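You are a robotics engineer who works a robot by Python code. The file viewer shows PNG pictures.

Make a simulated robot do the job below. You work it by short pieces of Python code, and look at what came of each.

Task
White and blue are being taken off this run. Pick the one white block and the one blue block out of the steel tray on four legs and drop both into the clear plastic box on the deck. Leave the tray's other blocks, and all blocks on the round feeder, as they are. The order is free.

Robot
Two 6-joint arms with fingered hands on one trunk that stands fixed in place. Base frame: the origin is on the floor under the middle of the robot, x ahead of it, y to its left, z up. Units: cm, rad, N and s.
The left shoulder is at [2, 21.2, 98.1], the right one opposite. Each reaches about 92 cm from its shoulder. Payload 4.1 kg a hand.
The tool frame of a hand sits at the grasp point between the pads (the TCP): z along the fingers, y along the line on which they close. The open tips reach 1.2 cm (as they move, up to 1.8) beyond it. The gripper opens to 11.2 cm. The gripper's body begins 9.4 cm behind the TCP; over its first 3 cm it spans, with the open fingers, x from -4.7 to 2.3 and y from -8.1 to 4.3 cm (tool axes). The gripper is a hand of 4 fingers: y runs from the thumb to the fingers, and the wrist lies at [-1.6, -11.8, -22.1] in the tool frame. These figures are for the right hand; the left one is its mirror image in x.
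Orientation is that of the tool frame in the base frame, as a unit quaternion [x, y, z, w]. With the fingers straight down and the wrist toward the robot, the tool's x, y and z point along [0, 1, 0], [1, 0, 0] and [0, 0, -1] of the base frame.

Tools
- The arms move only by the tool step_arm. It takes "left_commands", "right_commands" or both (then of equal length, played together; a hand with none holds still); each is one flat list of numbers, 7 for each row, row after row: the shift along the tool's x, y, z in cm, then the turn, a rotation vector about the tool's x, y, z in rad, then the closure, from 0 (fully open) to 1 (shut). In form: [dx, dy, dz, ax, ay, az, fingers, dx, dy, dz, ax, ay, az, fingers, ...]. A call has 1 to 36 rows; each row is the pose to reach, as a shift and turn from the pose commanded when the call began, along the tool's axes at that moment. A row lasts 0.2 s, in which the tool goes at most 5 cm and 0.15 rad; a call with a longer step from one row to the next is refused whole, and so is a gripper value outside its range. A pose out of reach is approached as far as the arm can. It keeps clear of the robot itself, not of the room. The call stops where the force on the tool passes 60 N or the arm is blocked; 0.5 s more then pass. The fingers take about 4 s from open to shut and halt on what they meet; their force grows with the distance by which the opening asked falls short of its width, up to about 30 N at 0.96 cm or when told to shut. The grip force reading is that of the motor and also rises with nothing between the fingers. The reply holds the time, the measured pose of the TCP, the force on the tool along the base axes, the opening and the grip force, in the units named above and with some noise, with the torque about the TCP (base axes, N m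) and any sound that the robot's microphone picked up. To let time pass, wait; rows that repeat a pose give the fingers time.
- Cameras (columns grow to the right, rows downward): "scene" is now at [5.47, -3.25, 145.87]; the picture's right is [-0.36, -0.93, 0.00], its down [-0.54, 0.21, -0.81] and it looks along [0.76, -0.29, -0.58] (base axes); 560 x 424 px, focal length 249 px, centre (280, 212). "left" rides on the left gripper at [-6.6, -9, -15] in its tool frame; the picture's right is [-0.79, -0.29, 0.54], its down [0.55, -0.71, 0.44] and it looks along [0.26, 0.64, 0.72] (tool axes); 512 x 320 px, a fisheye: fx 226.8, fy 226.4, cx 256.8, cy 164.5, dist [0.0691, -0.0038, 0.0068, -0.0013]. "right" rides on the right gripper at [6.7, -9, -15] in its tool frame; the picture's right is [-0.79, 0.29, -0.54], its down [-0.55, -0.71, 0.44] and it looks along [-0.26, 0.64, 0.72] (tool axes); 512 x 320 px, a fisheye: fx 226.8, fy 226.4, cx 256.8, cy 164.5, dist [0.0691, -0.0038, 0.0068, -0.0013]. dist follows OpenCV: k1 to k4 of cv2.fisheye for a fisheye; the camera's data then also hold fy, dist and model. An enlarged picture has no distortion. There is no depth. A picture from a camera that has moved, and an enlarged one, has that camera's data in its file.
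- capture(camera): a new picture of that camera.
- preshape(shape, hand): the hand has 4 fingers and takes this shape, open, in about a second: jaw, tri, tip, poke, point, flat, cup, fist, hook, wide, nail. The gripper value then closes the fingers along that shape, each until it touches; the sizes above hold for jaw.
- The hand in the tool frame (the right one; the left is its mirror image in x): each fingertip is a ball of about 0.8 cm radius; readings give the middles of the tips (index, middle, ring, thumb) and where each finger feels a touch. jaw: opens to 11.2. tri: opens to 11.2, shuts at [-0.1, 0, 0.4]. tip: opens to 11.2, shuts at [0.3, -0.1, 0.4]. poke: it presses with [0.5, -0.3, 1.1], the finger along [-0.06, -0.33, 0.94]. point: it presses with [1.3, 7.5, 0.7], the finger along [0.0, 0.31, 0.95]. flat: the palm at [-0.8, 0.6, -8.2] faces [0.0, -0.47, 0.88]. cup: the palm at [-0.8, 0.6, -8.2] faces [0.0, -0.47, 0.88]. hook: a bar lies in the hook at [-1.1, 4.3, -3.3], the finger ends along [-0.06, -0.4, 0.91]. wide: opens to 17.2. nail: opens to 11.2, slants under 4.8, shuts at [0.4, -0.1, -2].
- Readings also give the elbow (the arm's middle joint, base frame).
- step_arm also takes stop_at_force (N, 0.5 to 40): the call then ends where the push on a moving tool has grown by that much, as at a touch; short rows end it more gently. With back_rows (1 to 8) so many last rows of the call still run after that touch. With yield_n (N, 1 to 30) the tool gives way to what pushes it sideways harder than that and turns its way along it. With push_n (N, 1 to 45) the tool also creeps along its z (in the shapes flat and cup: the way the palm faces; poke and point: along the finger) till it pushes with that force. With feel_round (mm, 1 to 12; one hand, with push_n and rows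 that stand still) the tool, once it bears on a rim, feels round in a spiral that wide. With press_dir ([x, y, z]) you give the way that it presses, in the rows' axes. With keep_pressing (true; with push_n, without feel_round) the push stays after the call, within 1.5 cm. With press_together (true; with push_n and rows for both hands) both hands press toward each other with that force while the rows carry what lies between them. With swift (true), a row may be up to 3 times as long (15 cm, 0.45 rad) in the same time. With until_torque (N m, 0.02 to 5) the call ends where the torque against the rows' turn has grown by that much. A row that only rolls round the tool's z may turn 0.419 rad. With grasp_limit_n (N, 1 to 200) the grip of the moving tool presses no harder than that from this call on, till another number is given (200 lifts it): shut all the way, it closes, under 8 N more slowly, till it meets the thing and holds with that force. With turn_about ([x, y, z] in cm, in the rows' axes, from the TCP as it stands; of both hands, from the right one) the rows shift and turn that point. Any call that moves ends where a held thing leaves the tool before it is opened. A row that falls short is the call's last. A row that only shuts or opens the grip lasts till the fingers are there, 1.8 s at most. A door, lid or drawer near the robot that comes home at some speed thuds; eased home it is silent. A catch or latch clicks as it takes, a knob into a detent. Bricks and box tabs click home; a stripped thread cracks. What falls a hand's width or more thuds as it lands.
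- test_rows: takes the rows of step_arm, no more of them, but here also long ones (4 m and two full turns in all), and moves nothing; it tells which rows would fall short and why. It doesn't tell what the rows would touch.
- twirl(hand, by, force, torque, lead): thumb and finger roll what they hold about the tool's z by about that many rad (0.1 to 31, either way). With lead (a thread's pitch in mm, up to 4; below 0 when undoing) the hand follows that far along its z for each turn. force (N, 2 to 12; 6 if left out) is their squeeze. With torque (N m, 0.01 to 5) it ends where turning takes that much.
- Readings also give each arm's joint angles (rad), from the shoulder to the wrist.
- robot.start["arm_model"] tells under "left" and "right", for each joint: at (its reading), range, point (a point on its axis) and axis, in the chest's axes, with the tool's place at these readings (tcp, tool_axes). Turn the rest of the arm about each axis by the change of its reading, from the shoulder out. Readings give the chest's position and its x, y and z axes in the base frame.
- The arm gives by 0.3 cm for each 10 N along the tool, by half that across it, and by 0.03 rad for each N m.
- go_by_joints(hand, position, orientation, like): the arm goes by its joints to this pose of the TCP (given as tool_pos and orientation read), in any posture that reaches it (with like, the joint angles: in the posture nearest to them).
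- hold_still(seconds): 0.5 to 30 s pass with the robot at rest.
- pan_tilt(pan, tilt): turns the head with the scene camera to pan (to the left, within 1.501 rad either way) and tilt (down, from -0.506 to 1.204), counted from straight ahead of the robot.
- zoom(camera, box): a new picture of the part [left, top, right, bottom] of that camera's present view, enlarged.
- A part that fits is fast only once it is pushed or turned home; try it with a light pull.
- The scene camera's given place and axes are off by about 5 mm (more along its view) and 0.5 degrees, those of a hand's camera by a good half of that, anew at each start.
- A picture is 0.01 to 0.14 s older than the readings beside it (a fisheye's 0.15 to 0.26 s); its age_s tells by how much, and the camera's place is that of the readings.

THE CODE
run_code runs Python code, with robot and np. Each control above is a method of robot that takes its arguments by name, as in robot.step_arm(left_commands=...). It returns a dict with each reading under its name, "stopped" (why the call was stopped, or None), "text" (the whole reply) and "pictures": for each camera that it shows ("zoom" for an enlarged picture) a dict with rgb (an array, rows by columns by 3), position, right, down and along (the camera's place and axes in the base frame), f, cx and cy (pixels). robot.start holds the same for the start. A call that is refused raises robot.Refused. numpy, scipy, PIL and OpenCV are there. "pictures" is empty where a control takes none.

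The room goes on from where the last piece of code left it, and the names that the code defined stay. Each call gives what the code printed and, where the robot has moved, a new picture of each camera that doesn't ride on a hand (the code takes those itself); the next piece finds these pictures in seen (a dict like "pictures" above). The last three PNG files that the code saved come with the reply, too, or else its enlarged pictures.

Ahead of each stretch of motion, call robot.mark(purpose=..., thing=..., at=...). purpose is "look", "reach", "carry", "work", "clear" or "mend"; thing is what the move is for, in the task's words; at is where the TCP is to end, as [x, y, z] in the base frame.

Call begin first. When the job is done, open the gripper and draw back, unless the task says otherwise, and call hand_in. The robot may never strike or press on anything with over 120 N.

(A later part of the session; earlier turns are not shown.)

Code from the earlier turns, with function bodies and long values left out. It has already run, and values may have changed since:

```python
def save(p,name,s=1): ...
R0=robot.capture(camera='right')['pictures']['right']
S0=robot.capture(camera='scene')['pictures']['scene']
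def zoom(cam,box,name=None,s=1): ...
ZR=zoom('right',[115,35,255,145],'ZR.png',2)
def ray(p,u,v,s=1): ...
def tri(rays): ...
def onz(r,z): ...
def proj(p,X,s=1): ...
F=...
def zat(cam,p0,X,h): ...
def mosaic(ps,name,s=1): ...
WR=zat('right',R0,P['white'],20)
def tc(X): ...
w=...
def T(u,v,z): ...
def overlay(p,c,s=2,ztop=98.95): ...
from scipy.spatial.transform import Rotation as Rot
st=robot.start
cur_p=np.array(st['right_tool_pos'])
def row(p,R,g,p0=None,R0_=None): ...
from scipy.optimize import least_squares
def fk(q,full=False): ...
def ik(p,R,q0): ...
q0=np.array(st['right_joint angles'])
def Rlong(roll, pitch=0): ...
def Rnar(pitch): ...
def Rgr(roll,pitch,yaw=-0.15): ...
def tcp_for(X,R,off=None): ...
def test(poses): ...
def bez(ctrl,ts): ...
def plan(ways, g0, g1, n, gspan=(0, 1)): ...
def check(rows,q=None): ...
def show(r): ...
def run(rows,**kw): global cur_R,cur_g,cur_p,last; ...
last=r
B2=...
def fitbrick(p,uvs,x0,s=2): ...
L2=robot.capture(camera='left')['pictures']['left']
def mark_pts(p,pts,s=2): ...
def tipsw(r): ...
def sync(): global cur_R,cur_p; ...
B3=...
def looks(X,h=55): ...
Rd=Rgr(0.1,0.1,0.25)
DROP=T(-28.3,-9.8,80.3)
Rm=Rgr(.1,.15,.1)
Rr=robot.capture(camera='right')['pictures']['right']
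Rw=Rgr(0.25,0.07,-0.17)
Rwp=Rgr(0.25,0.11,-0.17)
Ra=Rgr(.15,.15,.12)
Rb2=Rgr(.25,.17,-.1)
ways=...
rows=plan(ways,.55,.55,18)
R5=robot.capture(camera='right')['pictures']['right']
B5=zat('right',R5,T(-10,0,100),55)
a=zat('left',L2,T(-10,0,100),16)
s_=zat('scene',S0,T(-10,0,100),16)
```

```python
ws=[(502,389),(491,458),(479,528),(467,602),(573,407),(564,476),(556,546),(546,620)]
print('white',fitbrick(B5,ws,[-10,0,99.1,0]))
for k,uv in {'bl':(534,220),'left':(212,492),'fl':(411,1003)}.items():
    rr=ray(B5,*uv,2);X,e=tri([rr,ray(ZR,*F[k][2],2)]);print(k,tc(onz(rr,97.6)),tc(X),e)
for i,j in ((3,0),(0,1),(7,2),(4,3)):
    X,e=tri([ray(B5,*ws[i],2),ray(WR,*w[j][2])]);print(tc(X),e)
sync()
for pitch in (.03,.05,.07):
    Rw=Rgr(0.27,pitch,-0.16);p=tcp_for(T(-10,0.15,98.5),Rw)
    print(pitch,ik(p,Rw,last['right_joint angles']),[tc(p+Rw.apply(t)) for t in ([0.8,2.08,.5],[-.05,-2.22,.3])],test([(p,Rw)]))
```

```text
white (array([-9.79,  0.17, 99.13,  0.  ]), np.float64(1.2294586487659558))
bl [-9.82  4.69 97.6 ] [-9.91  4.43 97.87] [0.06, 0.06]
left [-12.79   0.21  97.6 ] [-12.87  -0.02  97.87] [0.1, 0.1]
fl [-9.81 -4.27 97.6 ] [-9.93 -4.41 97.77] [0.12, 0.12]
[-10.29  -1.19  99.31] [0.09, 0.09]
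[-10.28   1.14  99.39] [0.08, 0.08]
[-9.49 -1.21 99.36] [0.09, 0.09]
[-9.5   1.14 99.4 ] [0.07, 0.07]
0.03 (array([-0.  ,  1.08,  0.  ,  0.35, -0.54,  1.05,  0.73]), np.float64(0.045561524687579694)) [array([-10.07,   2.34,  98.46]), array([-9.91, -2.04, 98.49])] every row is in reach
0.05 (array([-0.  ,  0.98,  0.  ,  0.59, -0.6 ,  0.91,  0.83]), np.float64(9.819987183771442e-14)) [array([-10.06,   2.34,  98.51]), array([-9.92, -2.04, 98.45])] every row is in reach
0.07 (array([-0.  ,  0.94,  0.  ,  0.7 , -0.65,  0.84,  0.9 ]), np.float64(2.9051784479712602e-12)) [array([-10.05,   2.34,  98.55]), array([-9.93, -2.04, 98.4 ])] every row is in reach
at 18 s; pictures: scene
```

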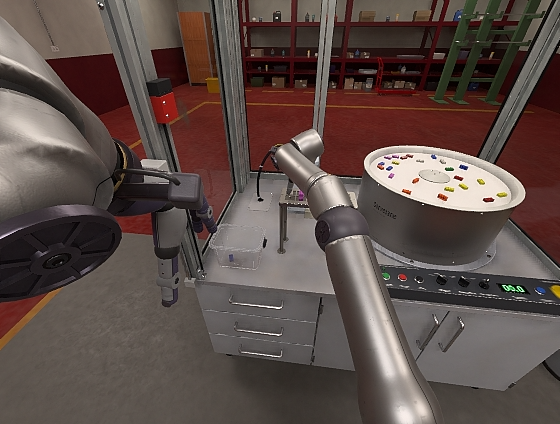

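```python
Rw=Rgr(0.27,0.06,-0.165)
tgt=tcp_for(T(-9.85,0.12,98.6),Rw)
rows=plan([(tgt,Rw)],0.55,0.6,6,(0,.7))
if check(rows):
    r=run(rows,stop_at_force=3)
    B6=looks(T(-10,0,98.8))
```

```text
max step 0.57 0.011
[-10.01   0.31 100.83] [-0.02  0.94  0.    0.64 -0.68  0.89  0.91] 0.0 0.56
[ -9.97   0.27 100.39] [-0.02  0.95  0.    0.65 -0.67  0.88  0.9 ] 0.0 0.57
[-9.94  0.22 99.83] [-0.01  0.95  0.    0.65 -0.66  0.88  0.89] 0.0 0.59
[-9.9   0.18 99.26] [-0.01  0.95  0.    0.65 -0.65  0.88  0.88] 0.0 0.6
[-9.87  0.14 98.83] [-0.    0.95  0.    0.65 -0.64  0.87  0.88] 0.0 0.6
[-9.85  0.12 98.6 ] [-0.    0.96  0.    0.66 -0.63  0.87  0.87] 0.0 0.6
every row is in reach
stopped None
time_s: 19.5
right_tool_pos: [76.91, -35.6, 99.11]
right_orientation: [0.889, 0.437, 0.126, -0.055]
right_force: [0.0, -0.6, 0.2]
right_ft_torque: [0.03, 0.03, 0.02]
right_grip_width: 4.62
right_finger_force: 0.1
right_shape: tip
right_fingertips: [[0.85, 3.01, 0.42], [-1.11, -1.61, -3.43], [-2.71, -2.08, -4.54], [-0.08, -3.13, 0.26]]
right_joint angles: [-0.003, 0.948, 0.0, 0.667, -0.635, 0.873, 0.881]
right_elbow: [34.33, -27.72, 115.59]
right joints allow a turn about the tool's z of: [0.0, -0.524]
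tips tc [array([-9.76,  3.04, 98.97]), array([-9.9 , -3.17, 98.8 ])]
cmd [ 77.08 -35.69  98.86] [ 0.89  0.44  0.13 -0.05]
at 20 s; pictures: scene, B.png, t1.png
```

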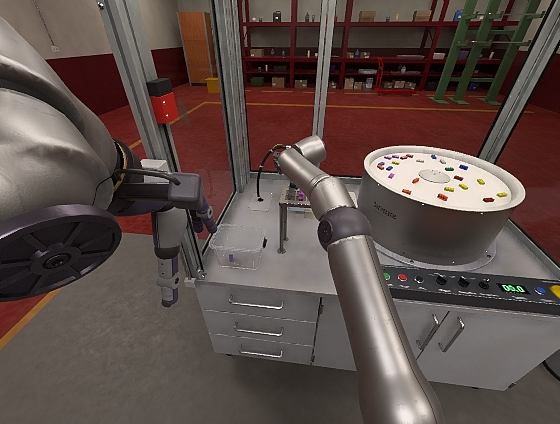

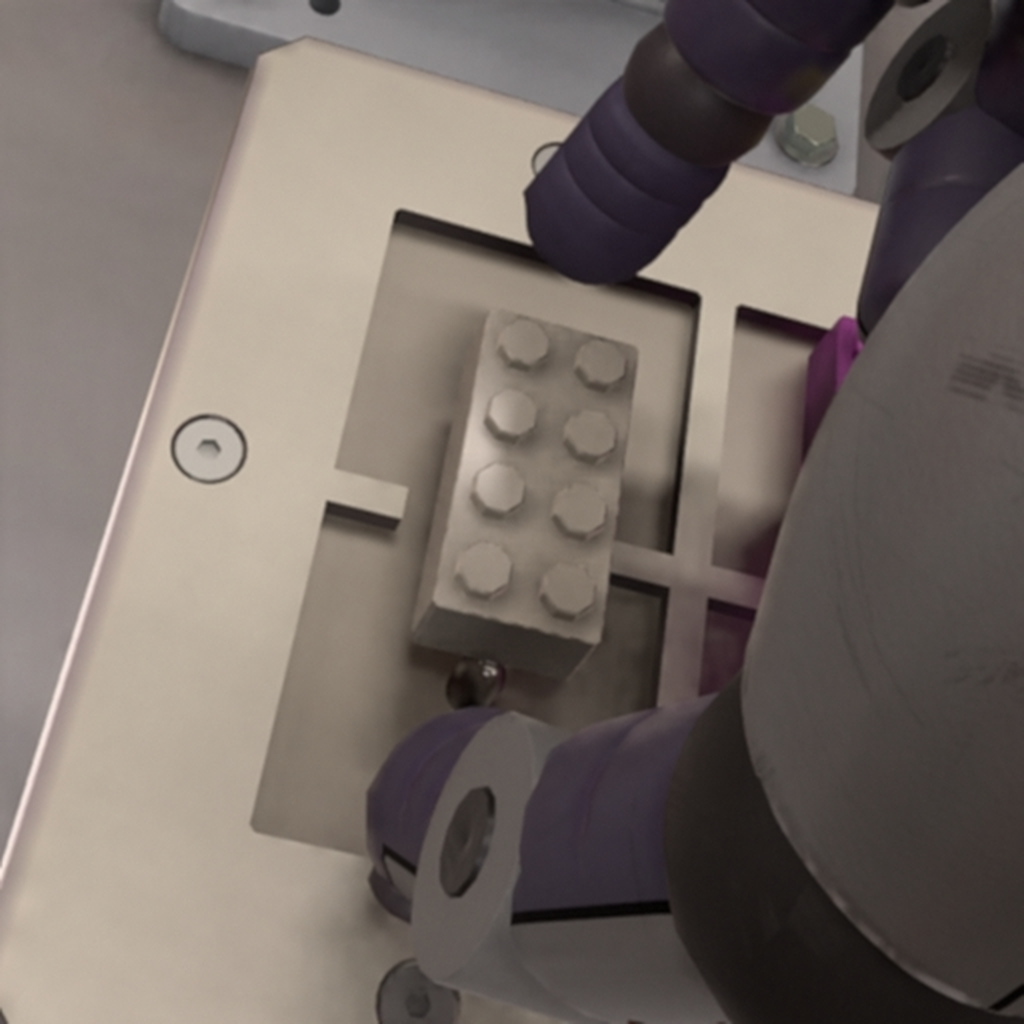

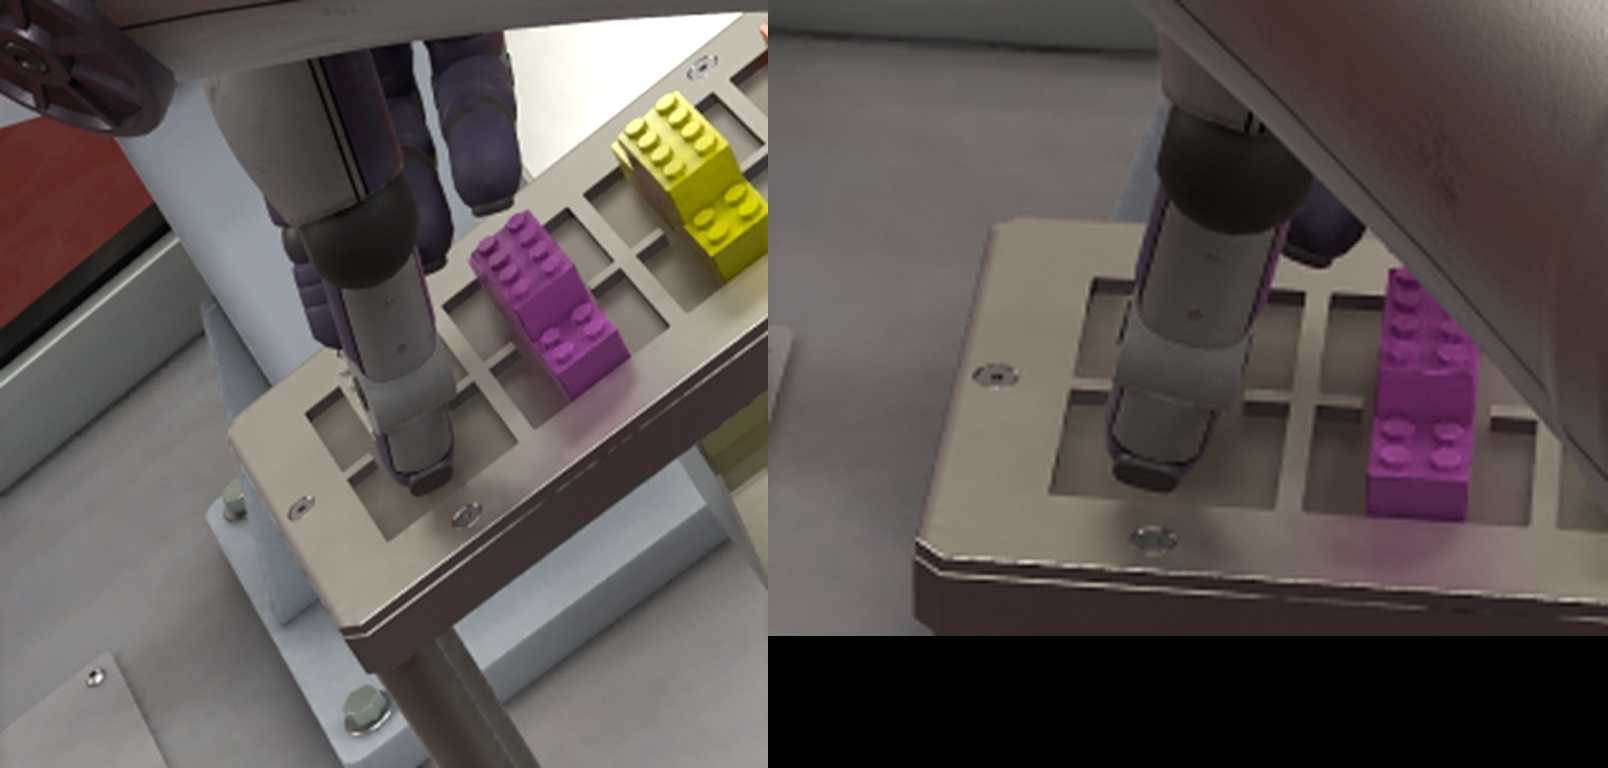

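```python
def intool(p,x):
    # block middle in the tool frame, by the hand camera alone
    X=T(x[0],x[1],x[2]-.65)-p['position']
    c=np.array([X@p['right'],X@p['down'],X@p['along']])
    Mc=Rot.from_quat(st['right_orientation']).inv().apply(np.array([R0['right'],R0['down'],R0['along']]))
    o=Rot.from_quat(st['right_orientation']).inv().apply(R0['position']-np.array(st['right_tool_pos']))
    return o+c@Mc
xb,e=fitbrick(B3,[(546,321),(530,394),(515,470),(498,551),(617,352),(603,425),(590,501),(574,581)],[10,0,99,0]);print(xb,e,intool(B3,xb))
xw,e=fitbrick(B6,[(524,343),(511,413),(498,488),(484,569),(602,362),(591,434),(580,509),(568,589)],[-10,0,99,0]);print(xw,e,intool(B6,xw))
# tray height from screws by scale
for p,o in ((B3,{(13,0):(721,595),(10,-4.45):(374,978),(10,4.45):(557,127)}),(B6,{(-13,0):(209,448),(-10,-4.45):(418,1002),(-10,4.45):(561,168)}),(B2,{(13,0):(641,621),(10,-4.45):(306,970),(10,4.45):(496,196)}),(B5,{(-13,0):(212,492),(-10,-4.45):(411,1003),(-10,4.45):(534,220)})):
    rr=least_squares(lambda x:(proj(p,[T(k[0]+x[0],k[1]+x[1],x[2]) for k in o],2)-np.array(list(o.values()))).ravel(),[0,0,97.6]);print(rr.x,np.abs(rr.fun).max())
```

```text
[10.16  0.3  98.95 -0.  ] 1.9253351896279582 [0.21 0.03 0.75]
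[-9.86  0.14 99.05  0.  ] 1.3239318065010934 [0.28 0.04 0.99]
[ 0.02  0.17 97.69] 2.7215389945714605
[ 0.09  0.08 97.68] 3.3677399352852717
[-0.16  0.08 97.73] 2.534505519258232
[ 0.18  0.16 97.69] 2.133068660246238
at 20 s; pictures: none, as the robot has not moved
```

```python
sync()
r=run([[-0.06,0.09,0.35,0,0,0,0.6],[-0.06,0.09,0.35,0,0,0,1.0]],grasp_limit_n=6)
B7=looks(T(-10,0,98.8))
```

```text
stopped None
time_s: 21.4
right_tool_pos: [77.02, -35.76, 98.78]
right_orientation: [0.889, 0.437, 0.126, -0.055]
right_force: [0.1, -0.5, 0.1]
right_ft_torque: [0.01, 0.02, 0.01]
right_grip_width: 2.82
right_finger_force: 5.6
right_shape: tip
right_fingertips: [[0.78, 2.24, 0.57], [-1.1, -1.9, -4.43], [-2.62, -2.41, -5.49], [-0.02, -2.09, 0.26]]
right_touch: [[0.71, 1.71, 0.41], -, -, [0.06, -1.48, 0.44]]
right_joint angles: [-0.002, 0.956, 0.0, 0.658, -0.634, 0.873, 0.878]
right_elbow: [34.58, -27.45, 115.49]
right joints allow a turn about the tool's z of: [0.0, -0.524]
tips tc [array([-9.78,  2.45, 98.47]), array([-9.69, -1.97, 98.5 ])]
cmd [ 77.01 -35.63  98.76] [ 0.89  0.44  0.13 -0.05]
at 21 s; pictures: scene, B.png, t1.png
```

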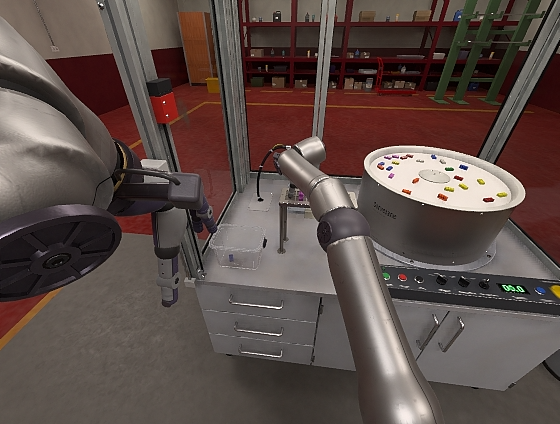

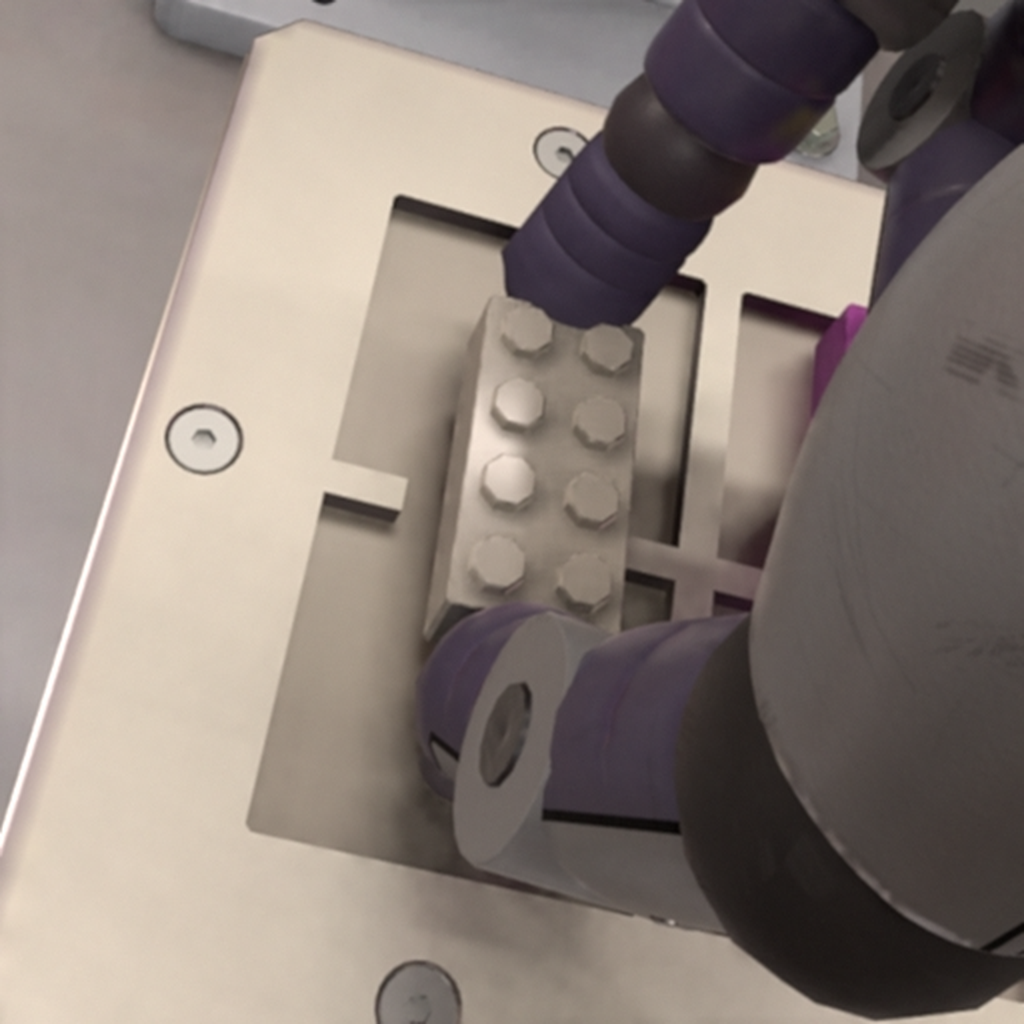

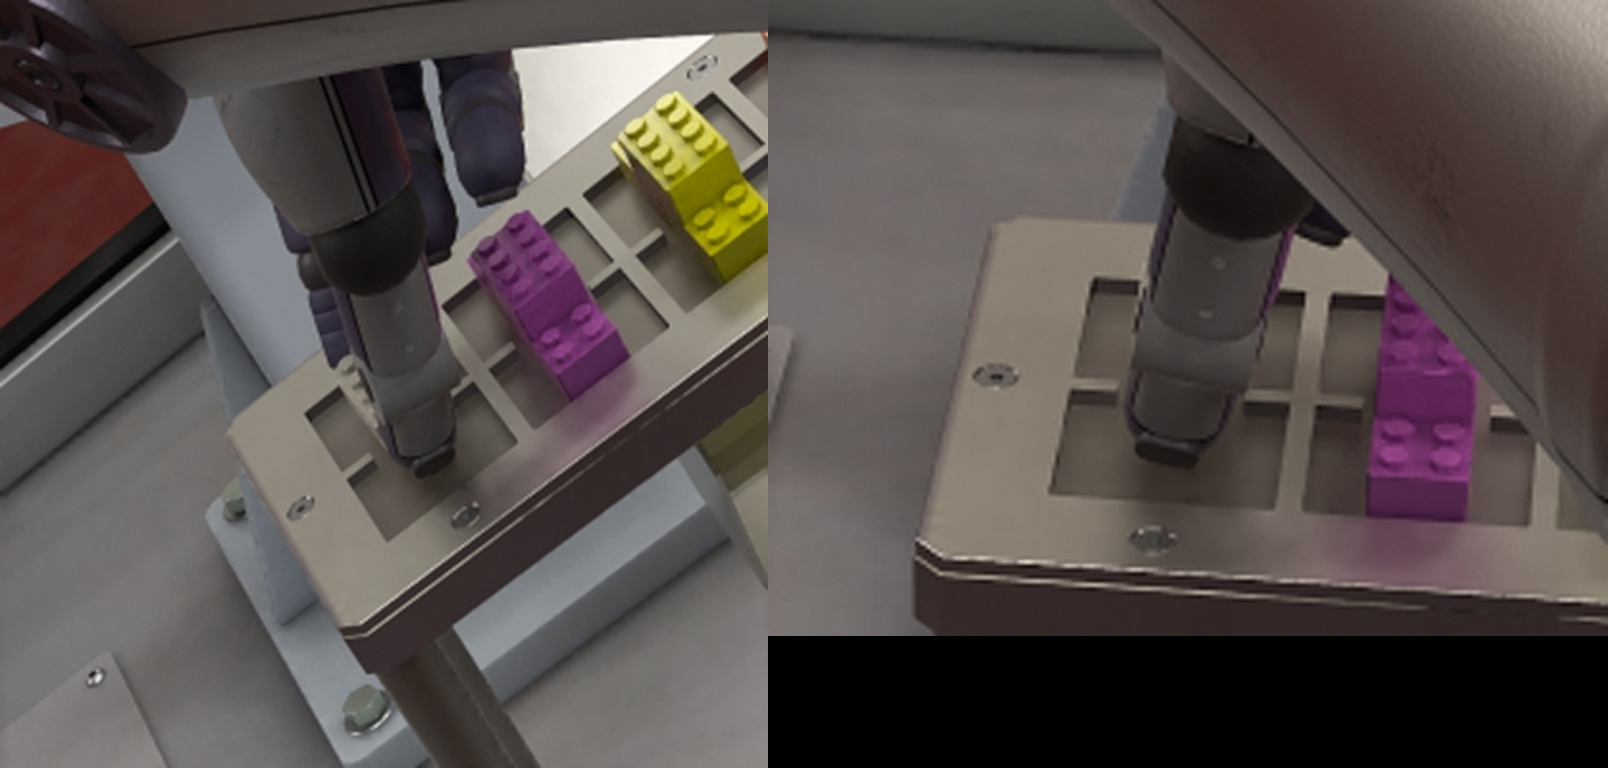

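```python
sync()
R1_=Rgr(.27,.13,-.165);R2_=Rgr(.2,.15,0)
DROP=T(-27.8,-9.8,80.3)
ways=[(tcp_for(T(-9.8,0.15,103.5),R1_),R1_),(tcp_for(T(-19,-6,103.5),R2_),R2_),(tcp_for(T(-27.8,-9.9,97),Rd),Rd),(tcp_for(DROP,Rd),Rd)]
rows=plan(ways[:1]+[(tcp_for(T(-13,-2,103.5),R1_),R1_)]+ways[1:],1,1,18)
if check(rows):
    robot.mark(purpose='carry',thing='white block',at=[float(x) for x in ways[-1][0]])
    r=run(rows)
    Rr=robot.capture(camera='right')['pictures']['right'];save(Rr,'R.png',2)
```

```text
max step 3.27 0.075
[-9.78  0.1  99.34] [-0.01  0.94  0.    0.67 -0.64  0.87  0.88] 0.0 1.0
[ -9.87   0.06 100.64] [-0.02  0.93  0.    0.67 -0.66  0.87  0.9 ] 0.0 1.0
[-10.22  -0.15 102.34] [-0.03  0.9   0.    0.69 -0.69  0.87  0.93] 0.0 1.0
[-11.64  -1.08 103.5 ] [-0.06  0.87  0.    0.77 -0.75  0.85  1.01] 0.0 1.0
[-13.76  -2.5  103.5 ] [-0.1   0.83  0.    0.88 -0.82  0.81  1.09] 0.0 1.0
[-15.93  -3.96 103.5 ] [-0.13  0.81  0.    0.97 -0.88  0.77  1.13] 0.0 1.0
[-18.23  -5.37 103.12] [-0.17  0.8   0.    1.04 -0.94  0.74  1.15] 0.0 1.0
[-20.61  -6.64 102.07] [-0.2   0.81  0.    1.07 -0.97  0.72  1.15] 0.0 1.0
[-22.95  -7.75 100.58] [-0.22  0.84  0.    1.09 -0.99  0.7   1.12] 0.0 1.0
[-24.98  -8.65  98.42] [-0.23  0.87  0.    1.1  -1.01  0.67  1.11] 0.0 1.0
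[-26.24  -9.19  95.44] [-0.23  0.9   0.    1.16 -1.08  0.62  1.17] 0.0 1.0
[-26.96  -9.5   92.32] [-0.21  0.93  0.    1.22 -1.18  0.56  1.27] 0.0 1.0
[-27.38  -9.67  89.36] [-0.19  0.96  0.    1.27 -1.3   0.52  1.38] 0.0 1.0
[-27.61  -9.75  86.7 ] [-0.16  0.98  0.    1.3  -1.41  0.49  1.48] 0.0 1.0
[-27.73  -9.79  84.4 ] [-0.14  1.01  0.    1.32 -1.51  0.46  1.58] 0.0 1.0
[-27.78  -9.8   82.55] [-0.12  1.03  0.    1.33 -1.6   0.45  1.66] 0.0 1.0
[-27.8   -9.8   81.18] [-0.11  1.05  0.    1.34 -1.66  0.44  1.71] 0.0 1.0
[-27.8  -9.8  80.3] [-0.1   1.07  0.    1.34 -1.7   0.44  1.75] 0.0 1.0
every row is in reach
stopped None
time_s: 25.4
right_tool_pos: [77.01, -15.1, 80.54]
right_orientation: [0.785, 0.615, 0.065, 0.027]
right_force: [-0.4, 1.1, 0.3]
right_ft_torque: [0.0, -0.01, -0.03]
right_grip_width: 2.91
right_finger_force: 6.4
right_shape: tip
right_fingertips: [[0.81, 2.26, 0.37], [-1.13, -2.04, -5.37], [-2.78, -2.41, -6.28], [0.09, -2.13, 0.2]]
right_touch: [[0.67, 1.58, 0.45], -, -, [0.1, -1.51, 0.41]]
right_joint angles: [-0.105, 1.075, 0.0, 1.33, -1.691, 0.44, 1.747]
right_elbow: [36.3, -22.69, 112.97]
right joints allow a turn about the tool's z of: [0.698, -0.349]
tips tc [array([-28.9 ,  -7.53,  80.51]), array([-27.16, -11.6 ,  80.09])]
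cmd [ 76.83 -15.18  80.66] [0.78 0.62 0.07 0.03]
at 25 s; pictures: scene, R.png
```

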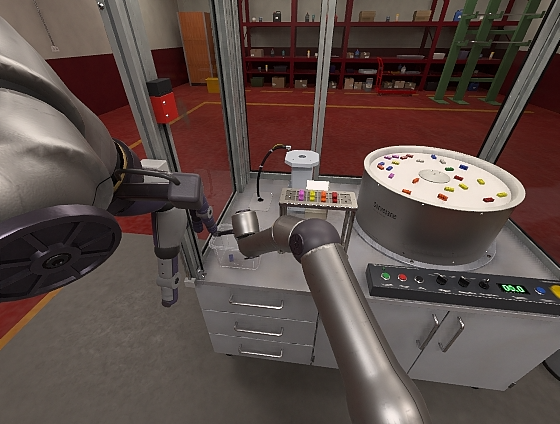

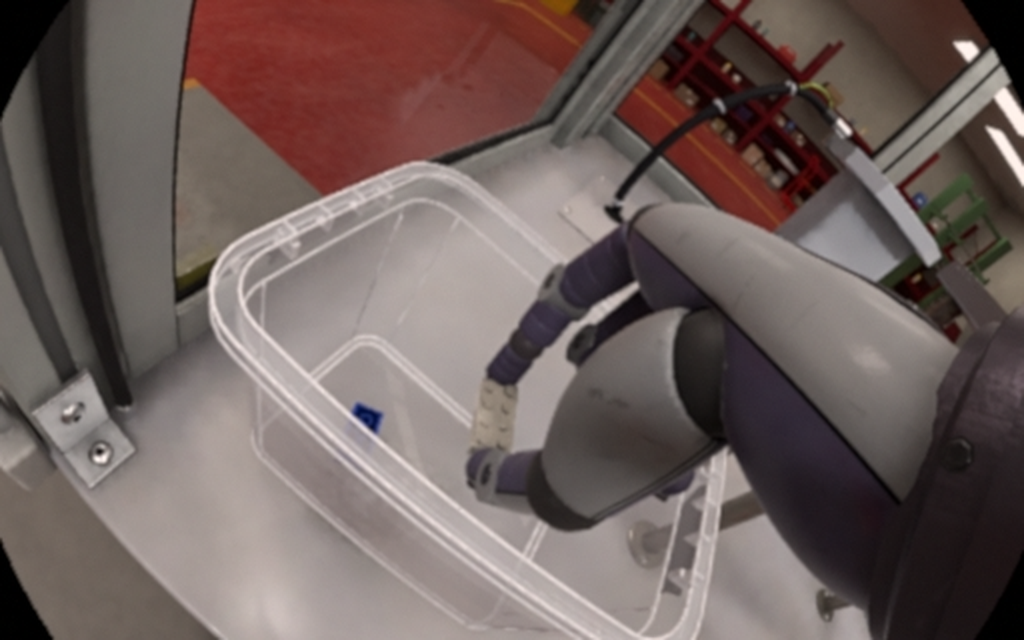

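```python
sync()
Re=Rgr(0.05,0.08,0.15)
end=tcp_for(T(-16,-24,106),Re)
robot.mark(purpose='clear',thing='white block',at=[float(x) for x in end])
r=run([[0,0,0,0,0,0,0.55]])
rows=plan([(tcp_for(T(-27.9,-9.9,98),Rd),Rd),(end,Re)],.55,0,18,(.36,1))
if r['right_grip_width']>4.5 and 'right_touch' not in r and check(rows):
    r=run(rows)
    zoom('scene',[195,205,295,280],'S.png',2)
    a=zoom('left',[225,100,315,185]);b_=zoom('left',[255,10,365,90]);mosaic([a,b_],'Lf.png',1.5)
    Rr=robot.capture(camera='right')['pictures']['right'];save(Rr,'R.png',2)
```

```text
stopped None
time_s: 26.9
right_tool_pos: [77.0, -15.12, 80.56]
right_orientation: [0.786, 0.614, 0.065, 0.027]
right_force: [-1.4, 0.6, -0.7]
right_mean force: [0.15, -0.03, 0.2]
right_ft_torque: [0.04, -0.04, 0.0]
right_grip_width: 5.02
right_finger_force: 0.1
right_shape: tip
right_fingertips: [[0.87, 3.16, 0.49], [-1.09, -1.58, -3.63], [-2.61, -2.18, -4.61], [0.03, -3.46, 0.25]]
right_joint angles: [-0.105, 1.075, 0.0, 1.33, -1.691, 0.44, 1.747]
right_elbow: [36.26, -23.04, 113.08]
right joints allow a turn about the tool's z of: [0.698, -0.349]
tips tc [array([-29.15,  -6.66,  80.52]), array([-26.78, -12.87,  79.89])]
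cmd [ 77.01 -15.1   80.54] [0.79 0.62 0.07 0.03]
max step 2.68 0.011
[-27.95  -9.69  80.85] [-0.11  1.06  0.    1.33 -1.66  0.44  1.72] 0.0 0.55
[-27.92  -9.73  81.9 ] [-0.12  1.05  0.    1.33 -1.62  0.45  1.68] 0.0 0.55
[-27.85  -9.83  83.31] [-0.14  1.03  0.    1.33 -1.56  0.46  1.63] 0.0 0.55
[-27.7  -10.02  85.04] [-0.15  1.    0.    1.33 -1.5   0.47  1.57] 0.0 0.55
[-27.44 -10.34  87.05] [-0.17  0.96  0.    1.33 -1.43  0.49  1.51] 0.0 0.55
[-27.02 -10.85  89.25] [-0.19  0.92  0.    1.34 -1.37  0.51  1.45] 0.0 0.55
[-26.43 -11.57  91.56] [-0.21  0.88  0.    1.36 -1.31  0.54  1.4 ] 0.0 0.53
[-25.65 -12.52  93.87] [-0.23  0.82  0.    1.39 -1.27  0.57  1.37] 0.0 0.48
[-24.68 -13.68  96.09] [-0.25  0.76  0.    1.43 -1.23  0.6   1.35] 0.0 0.43
[-23.56 -15.01  98.13] [-0.27  0.7   0.    1.48 -1.21  0.63  1.34] 0.0 0.38
[-22.36 -16.45  99.94] [-0.29  0.64  0.    1.53 -1.19  0.65  1.34] 0.0 0.33
[-21.12 -17.93 101.49] [-0.31  0.58  0.    1.58 -1.18  0.68  1.34] 0.0 0.29
[-19.91 -19.36 102.79] [-0.32  0.53  0.    1.63 -1.17  0.7   1.35] 0.0 0.24
[-18.79 -20.69 103.85] [-0.34  0.48  0.    1.68 -1.16  0.72  1.35] 0.0 0.19
[-17.81 -21.86 104.67] [-0.35  0.44  0.    1.72 -1.16  0.74  1.36] 0.0 0.14
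[-17.   -22.82 105.3 ] [-0.36  0.4   0.    1.75 -1.15  0.76  1.36] 0.0 0.1
[-16.39 -23.54 105.73] [-0.37  0.38  0.    1.77 -1.15  0.77  1.37] 0.0 0.05
[-16. -24. 106.] [-0.37  0.36  0.    1.79 -1.15  0.78  1.37] 0.0 0.0
every row is in reach
stopped None
time_s: 31.0
right_tool_pos: [58.67, -19.13, 106.29]
right_orientation: [0.814, 0.579, 0.042, 0.023]
right_force: [-0.1, 0.0, 1.0]
right_ft_torque: [-0.04, 0.01, 0.04]
right_grip_width: 10.87
right_finger_force: 0.1
right_shape: tip
right_fingertips: [[1.21, 6.23, 0.46], [-1.18, -1.68, -3.5], [-2.75, -2.11, -4.55], [0.01, -6.47, 0.29]]
right_joint angles: [-0.372, 0.358, 0.0, 1.789, -1.141, 0.775, 1.365]
right_elbow: [17.45, -27.36, 131.84]
right joints allow a turn about the tool's z of: [1.571, -0.524]
tips tc [array([-17.59, -17.91, 106.42]), array([-14.52, -30.26, 105.44])]
cmd [ 58.74 -18.99 106.37] [0.81 0.58 0.04 0.02]
at 31 s; pictures: scene, S.png, Lf.png, R.png
```

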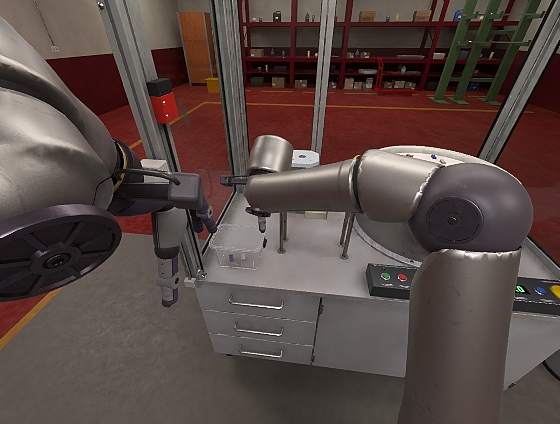

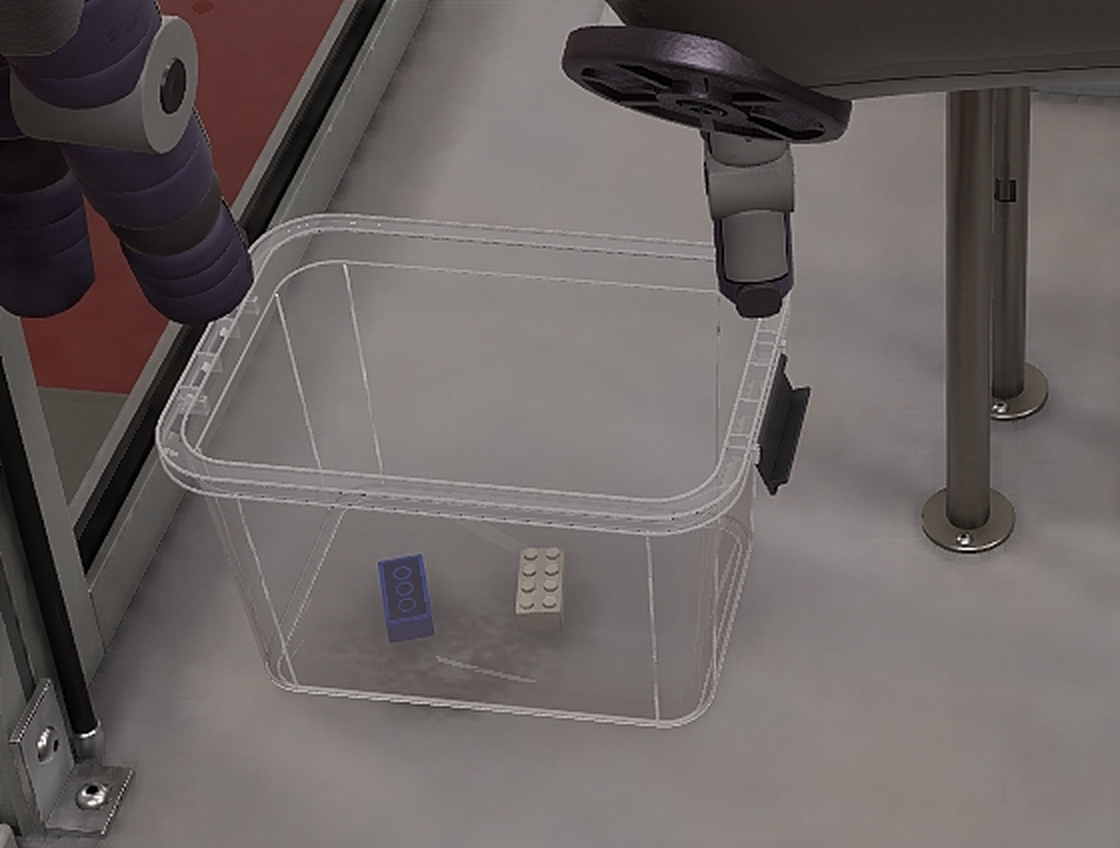

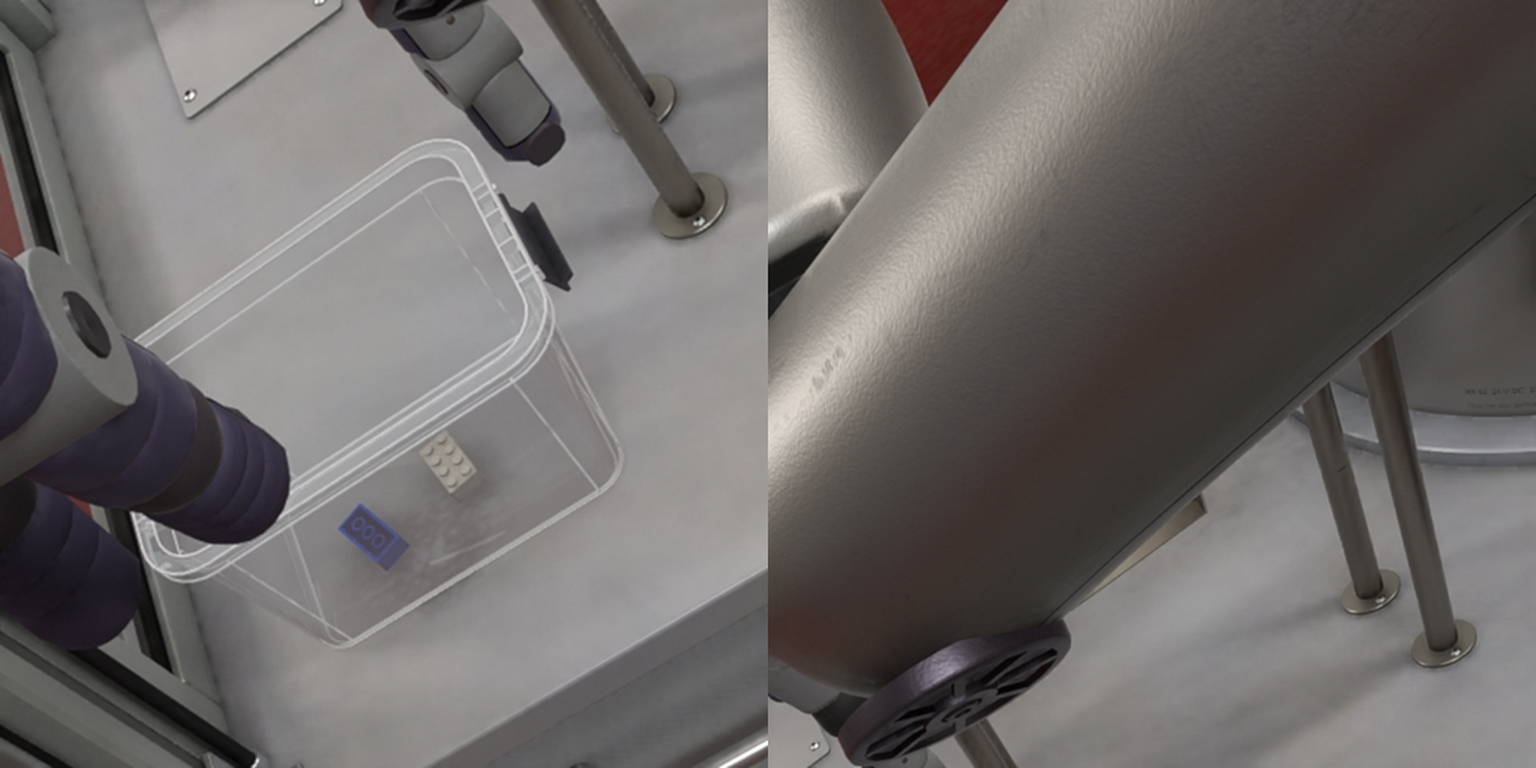

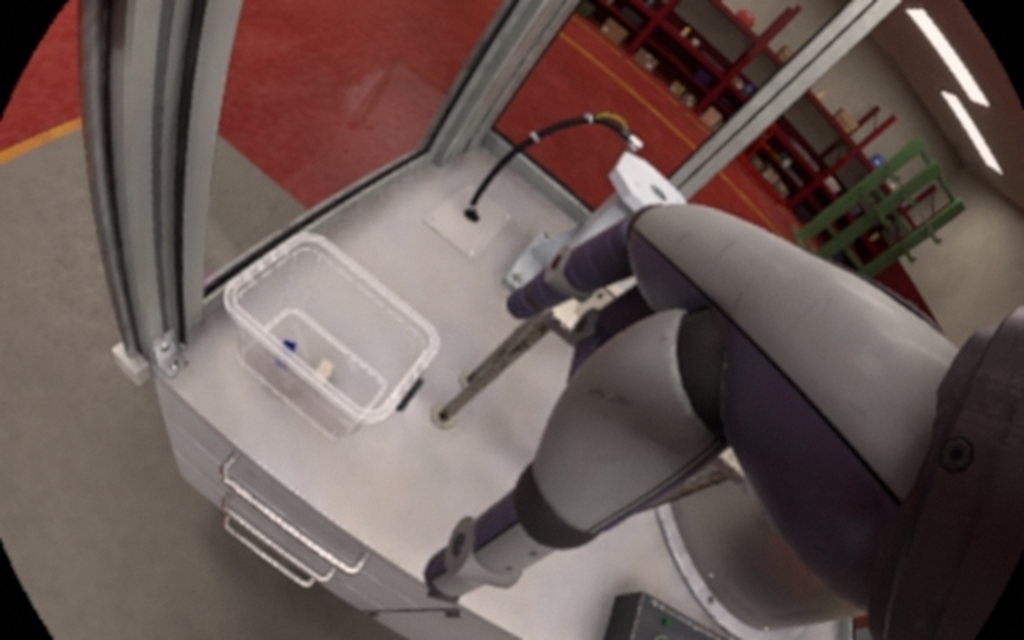

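Request:
hand_in()

```text
Handed in.
```

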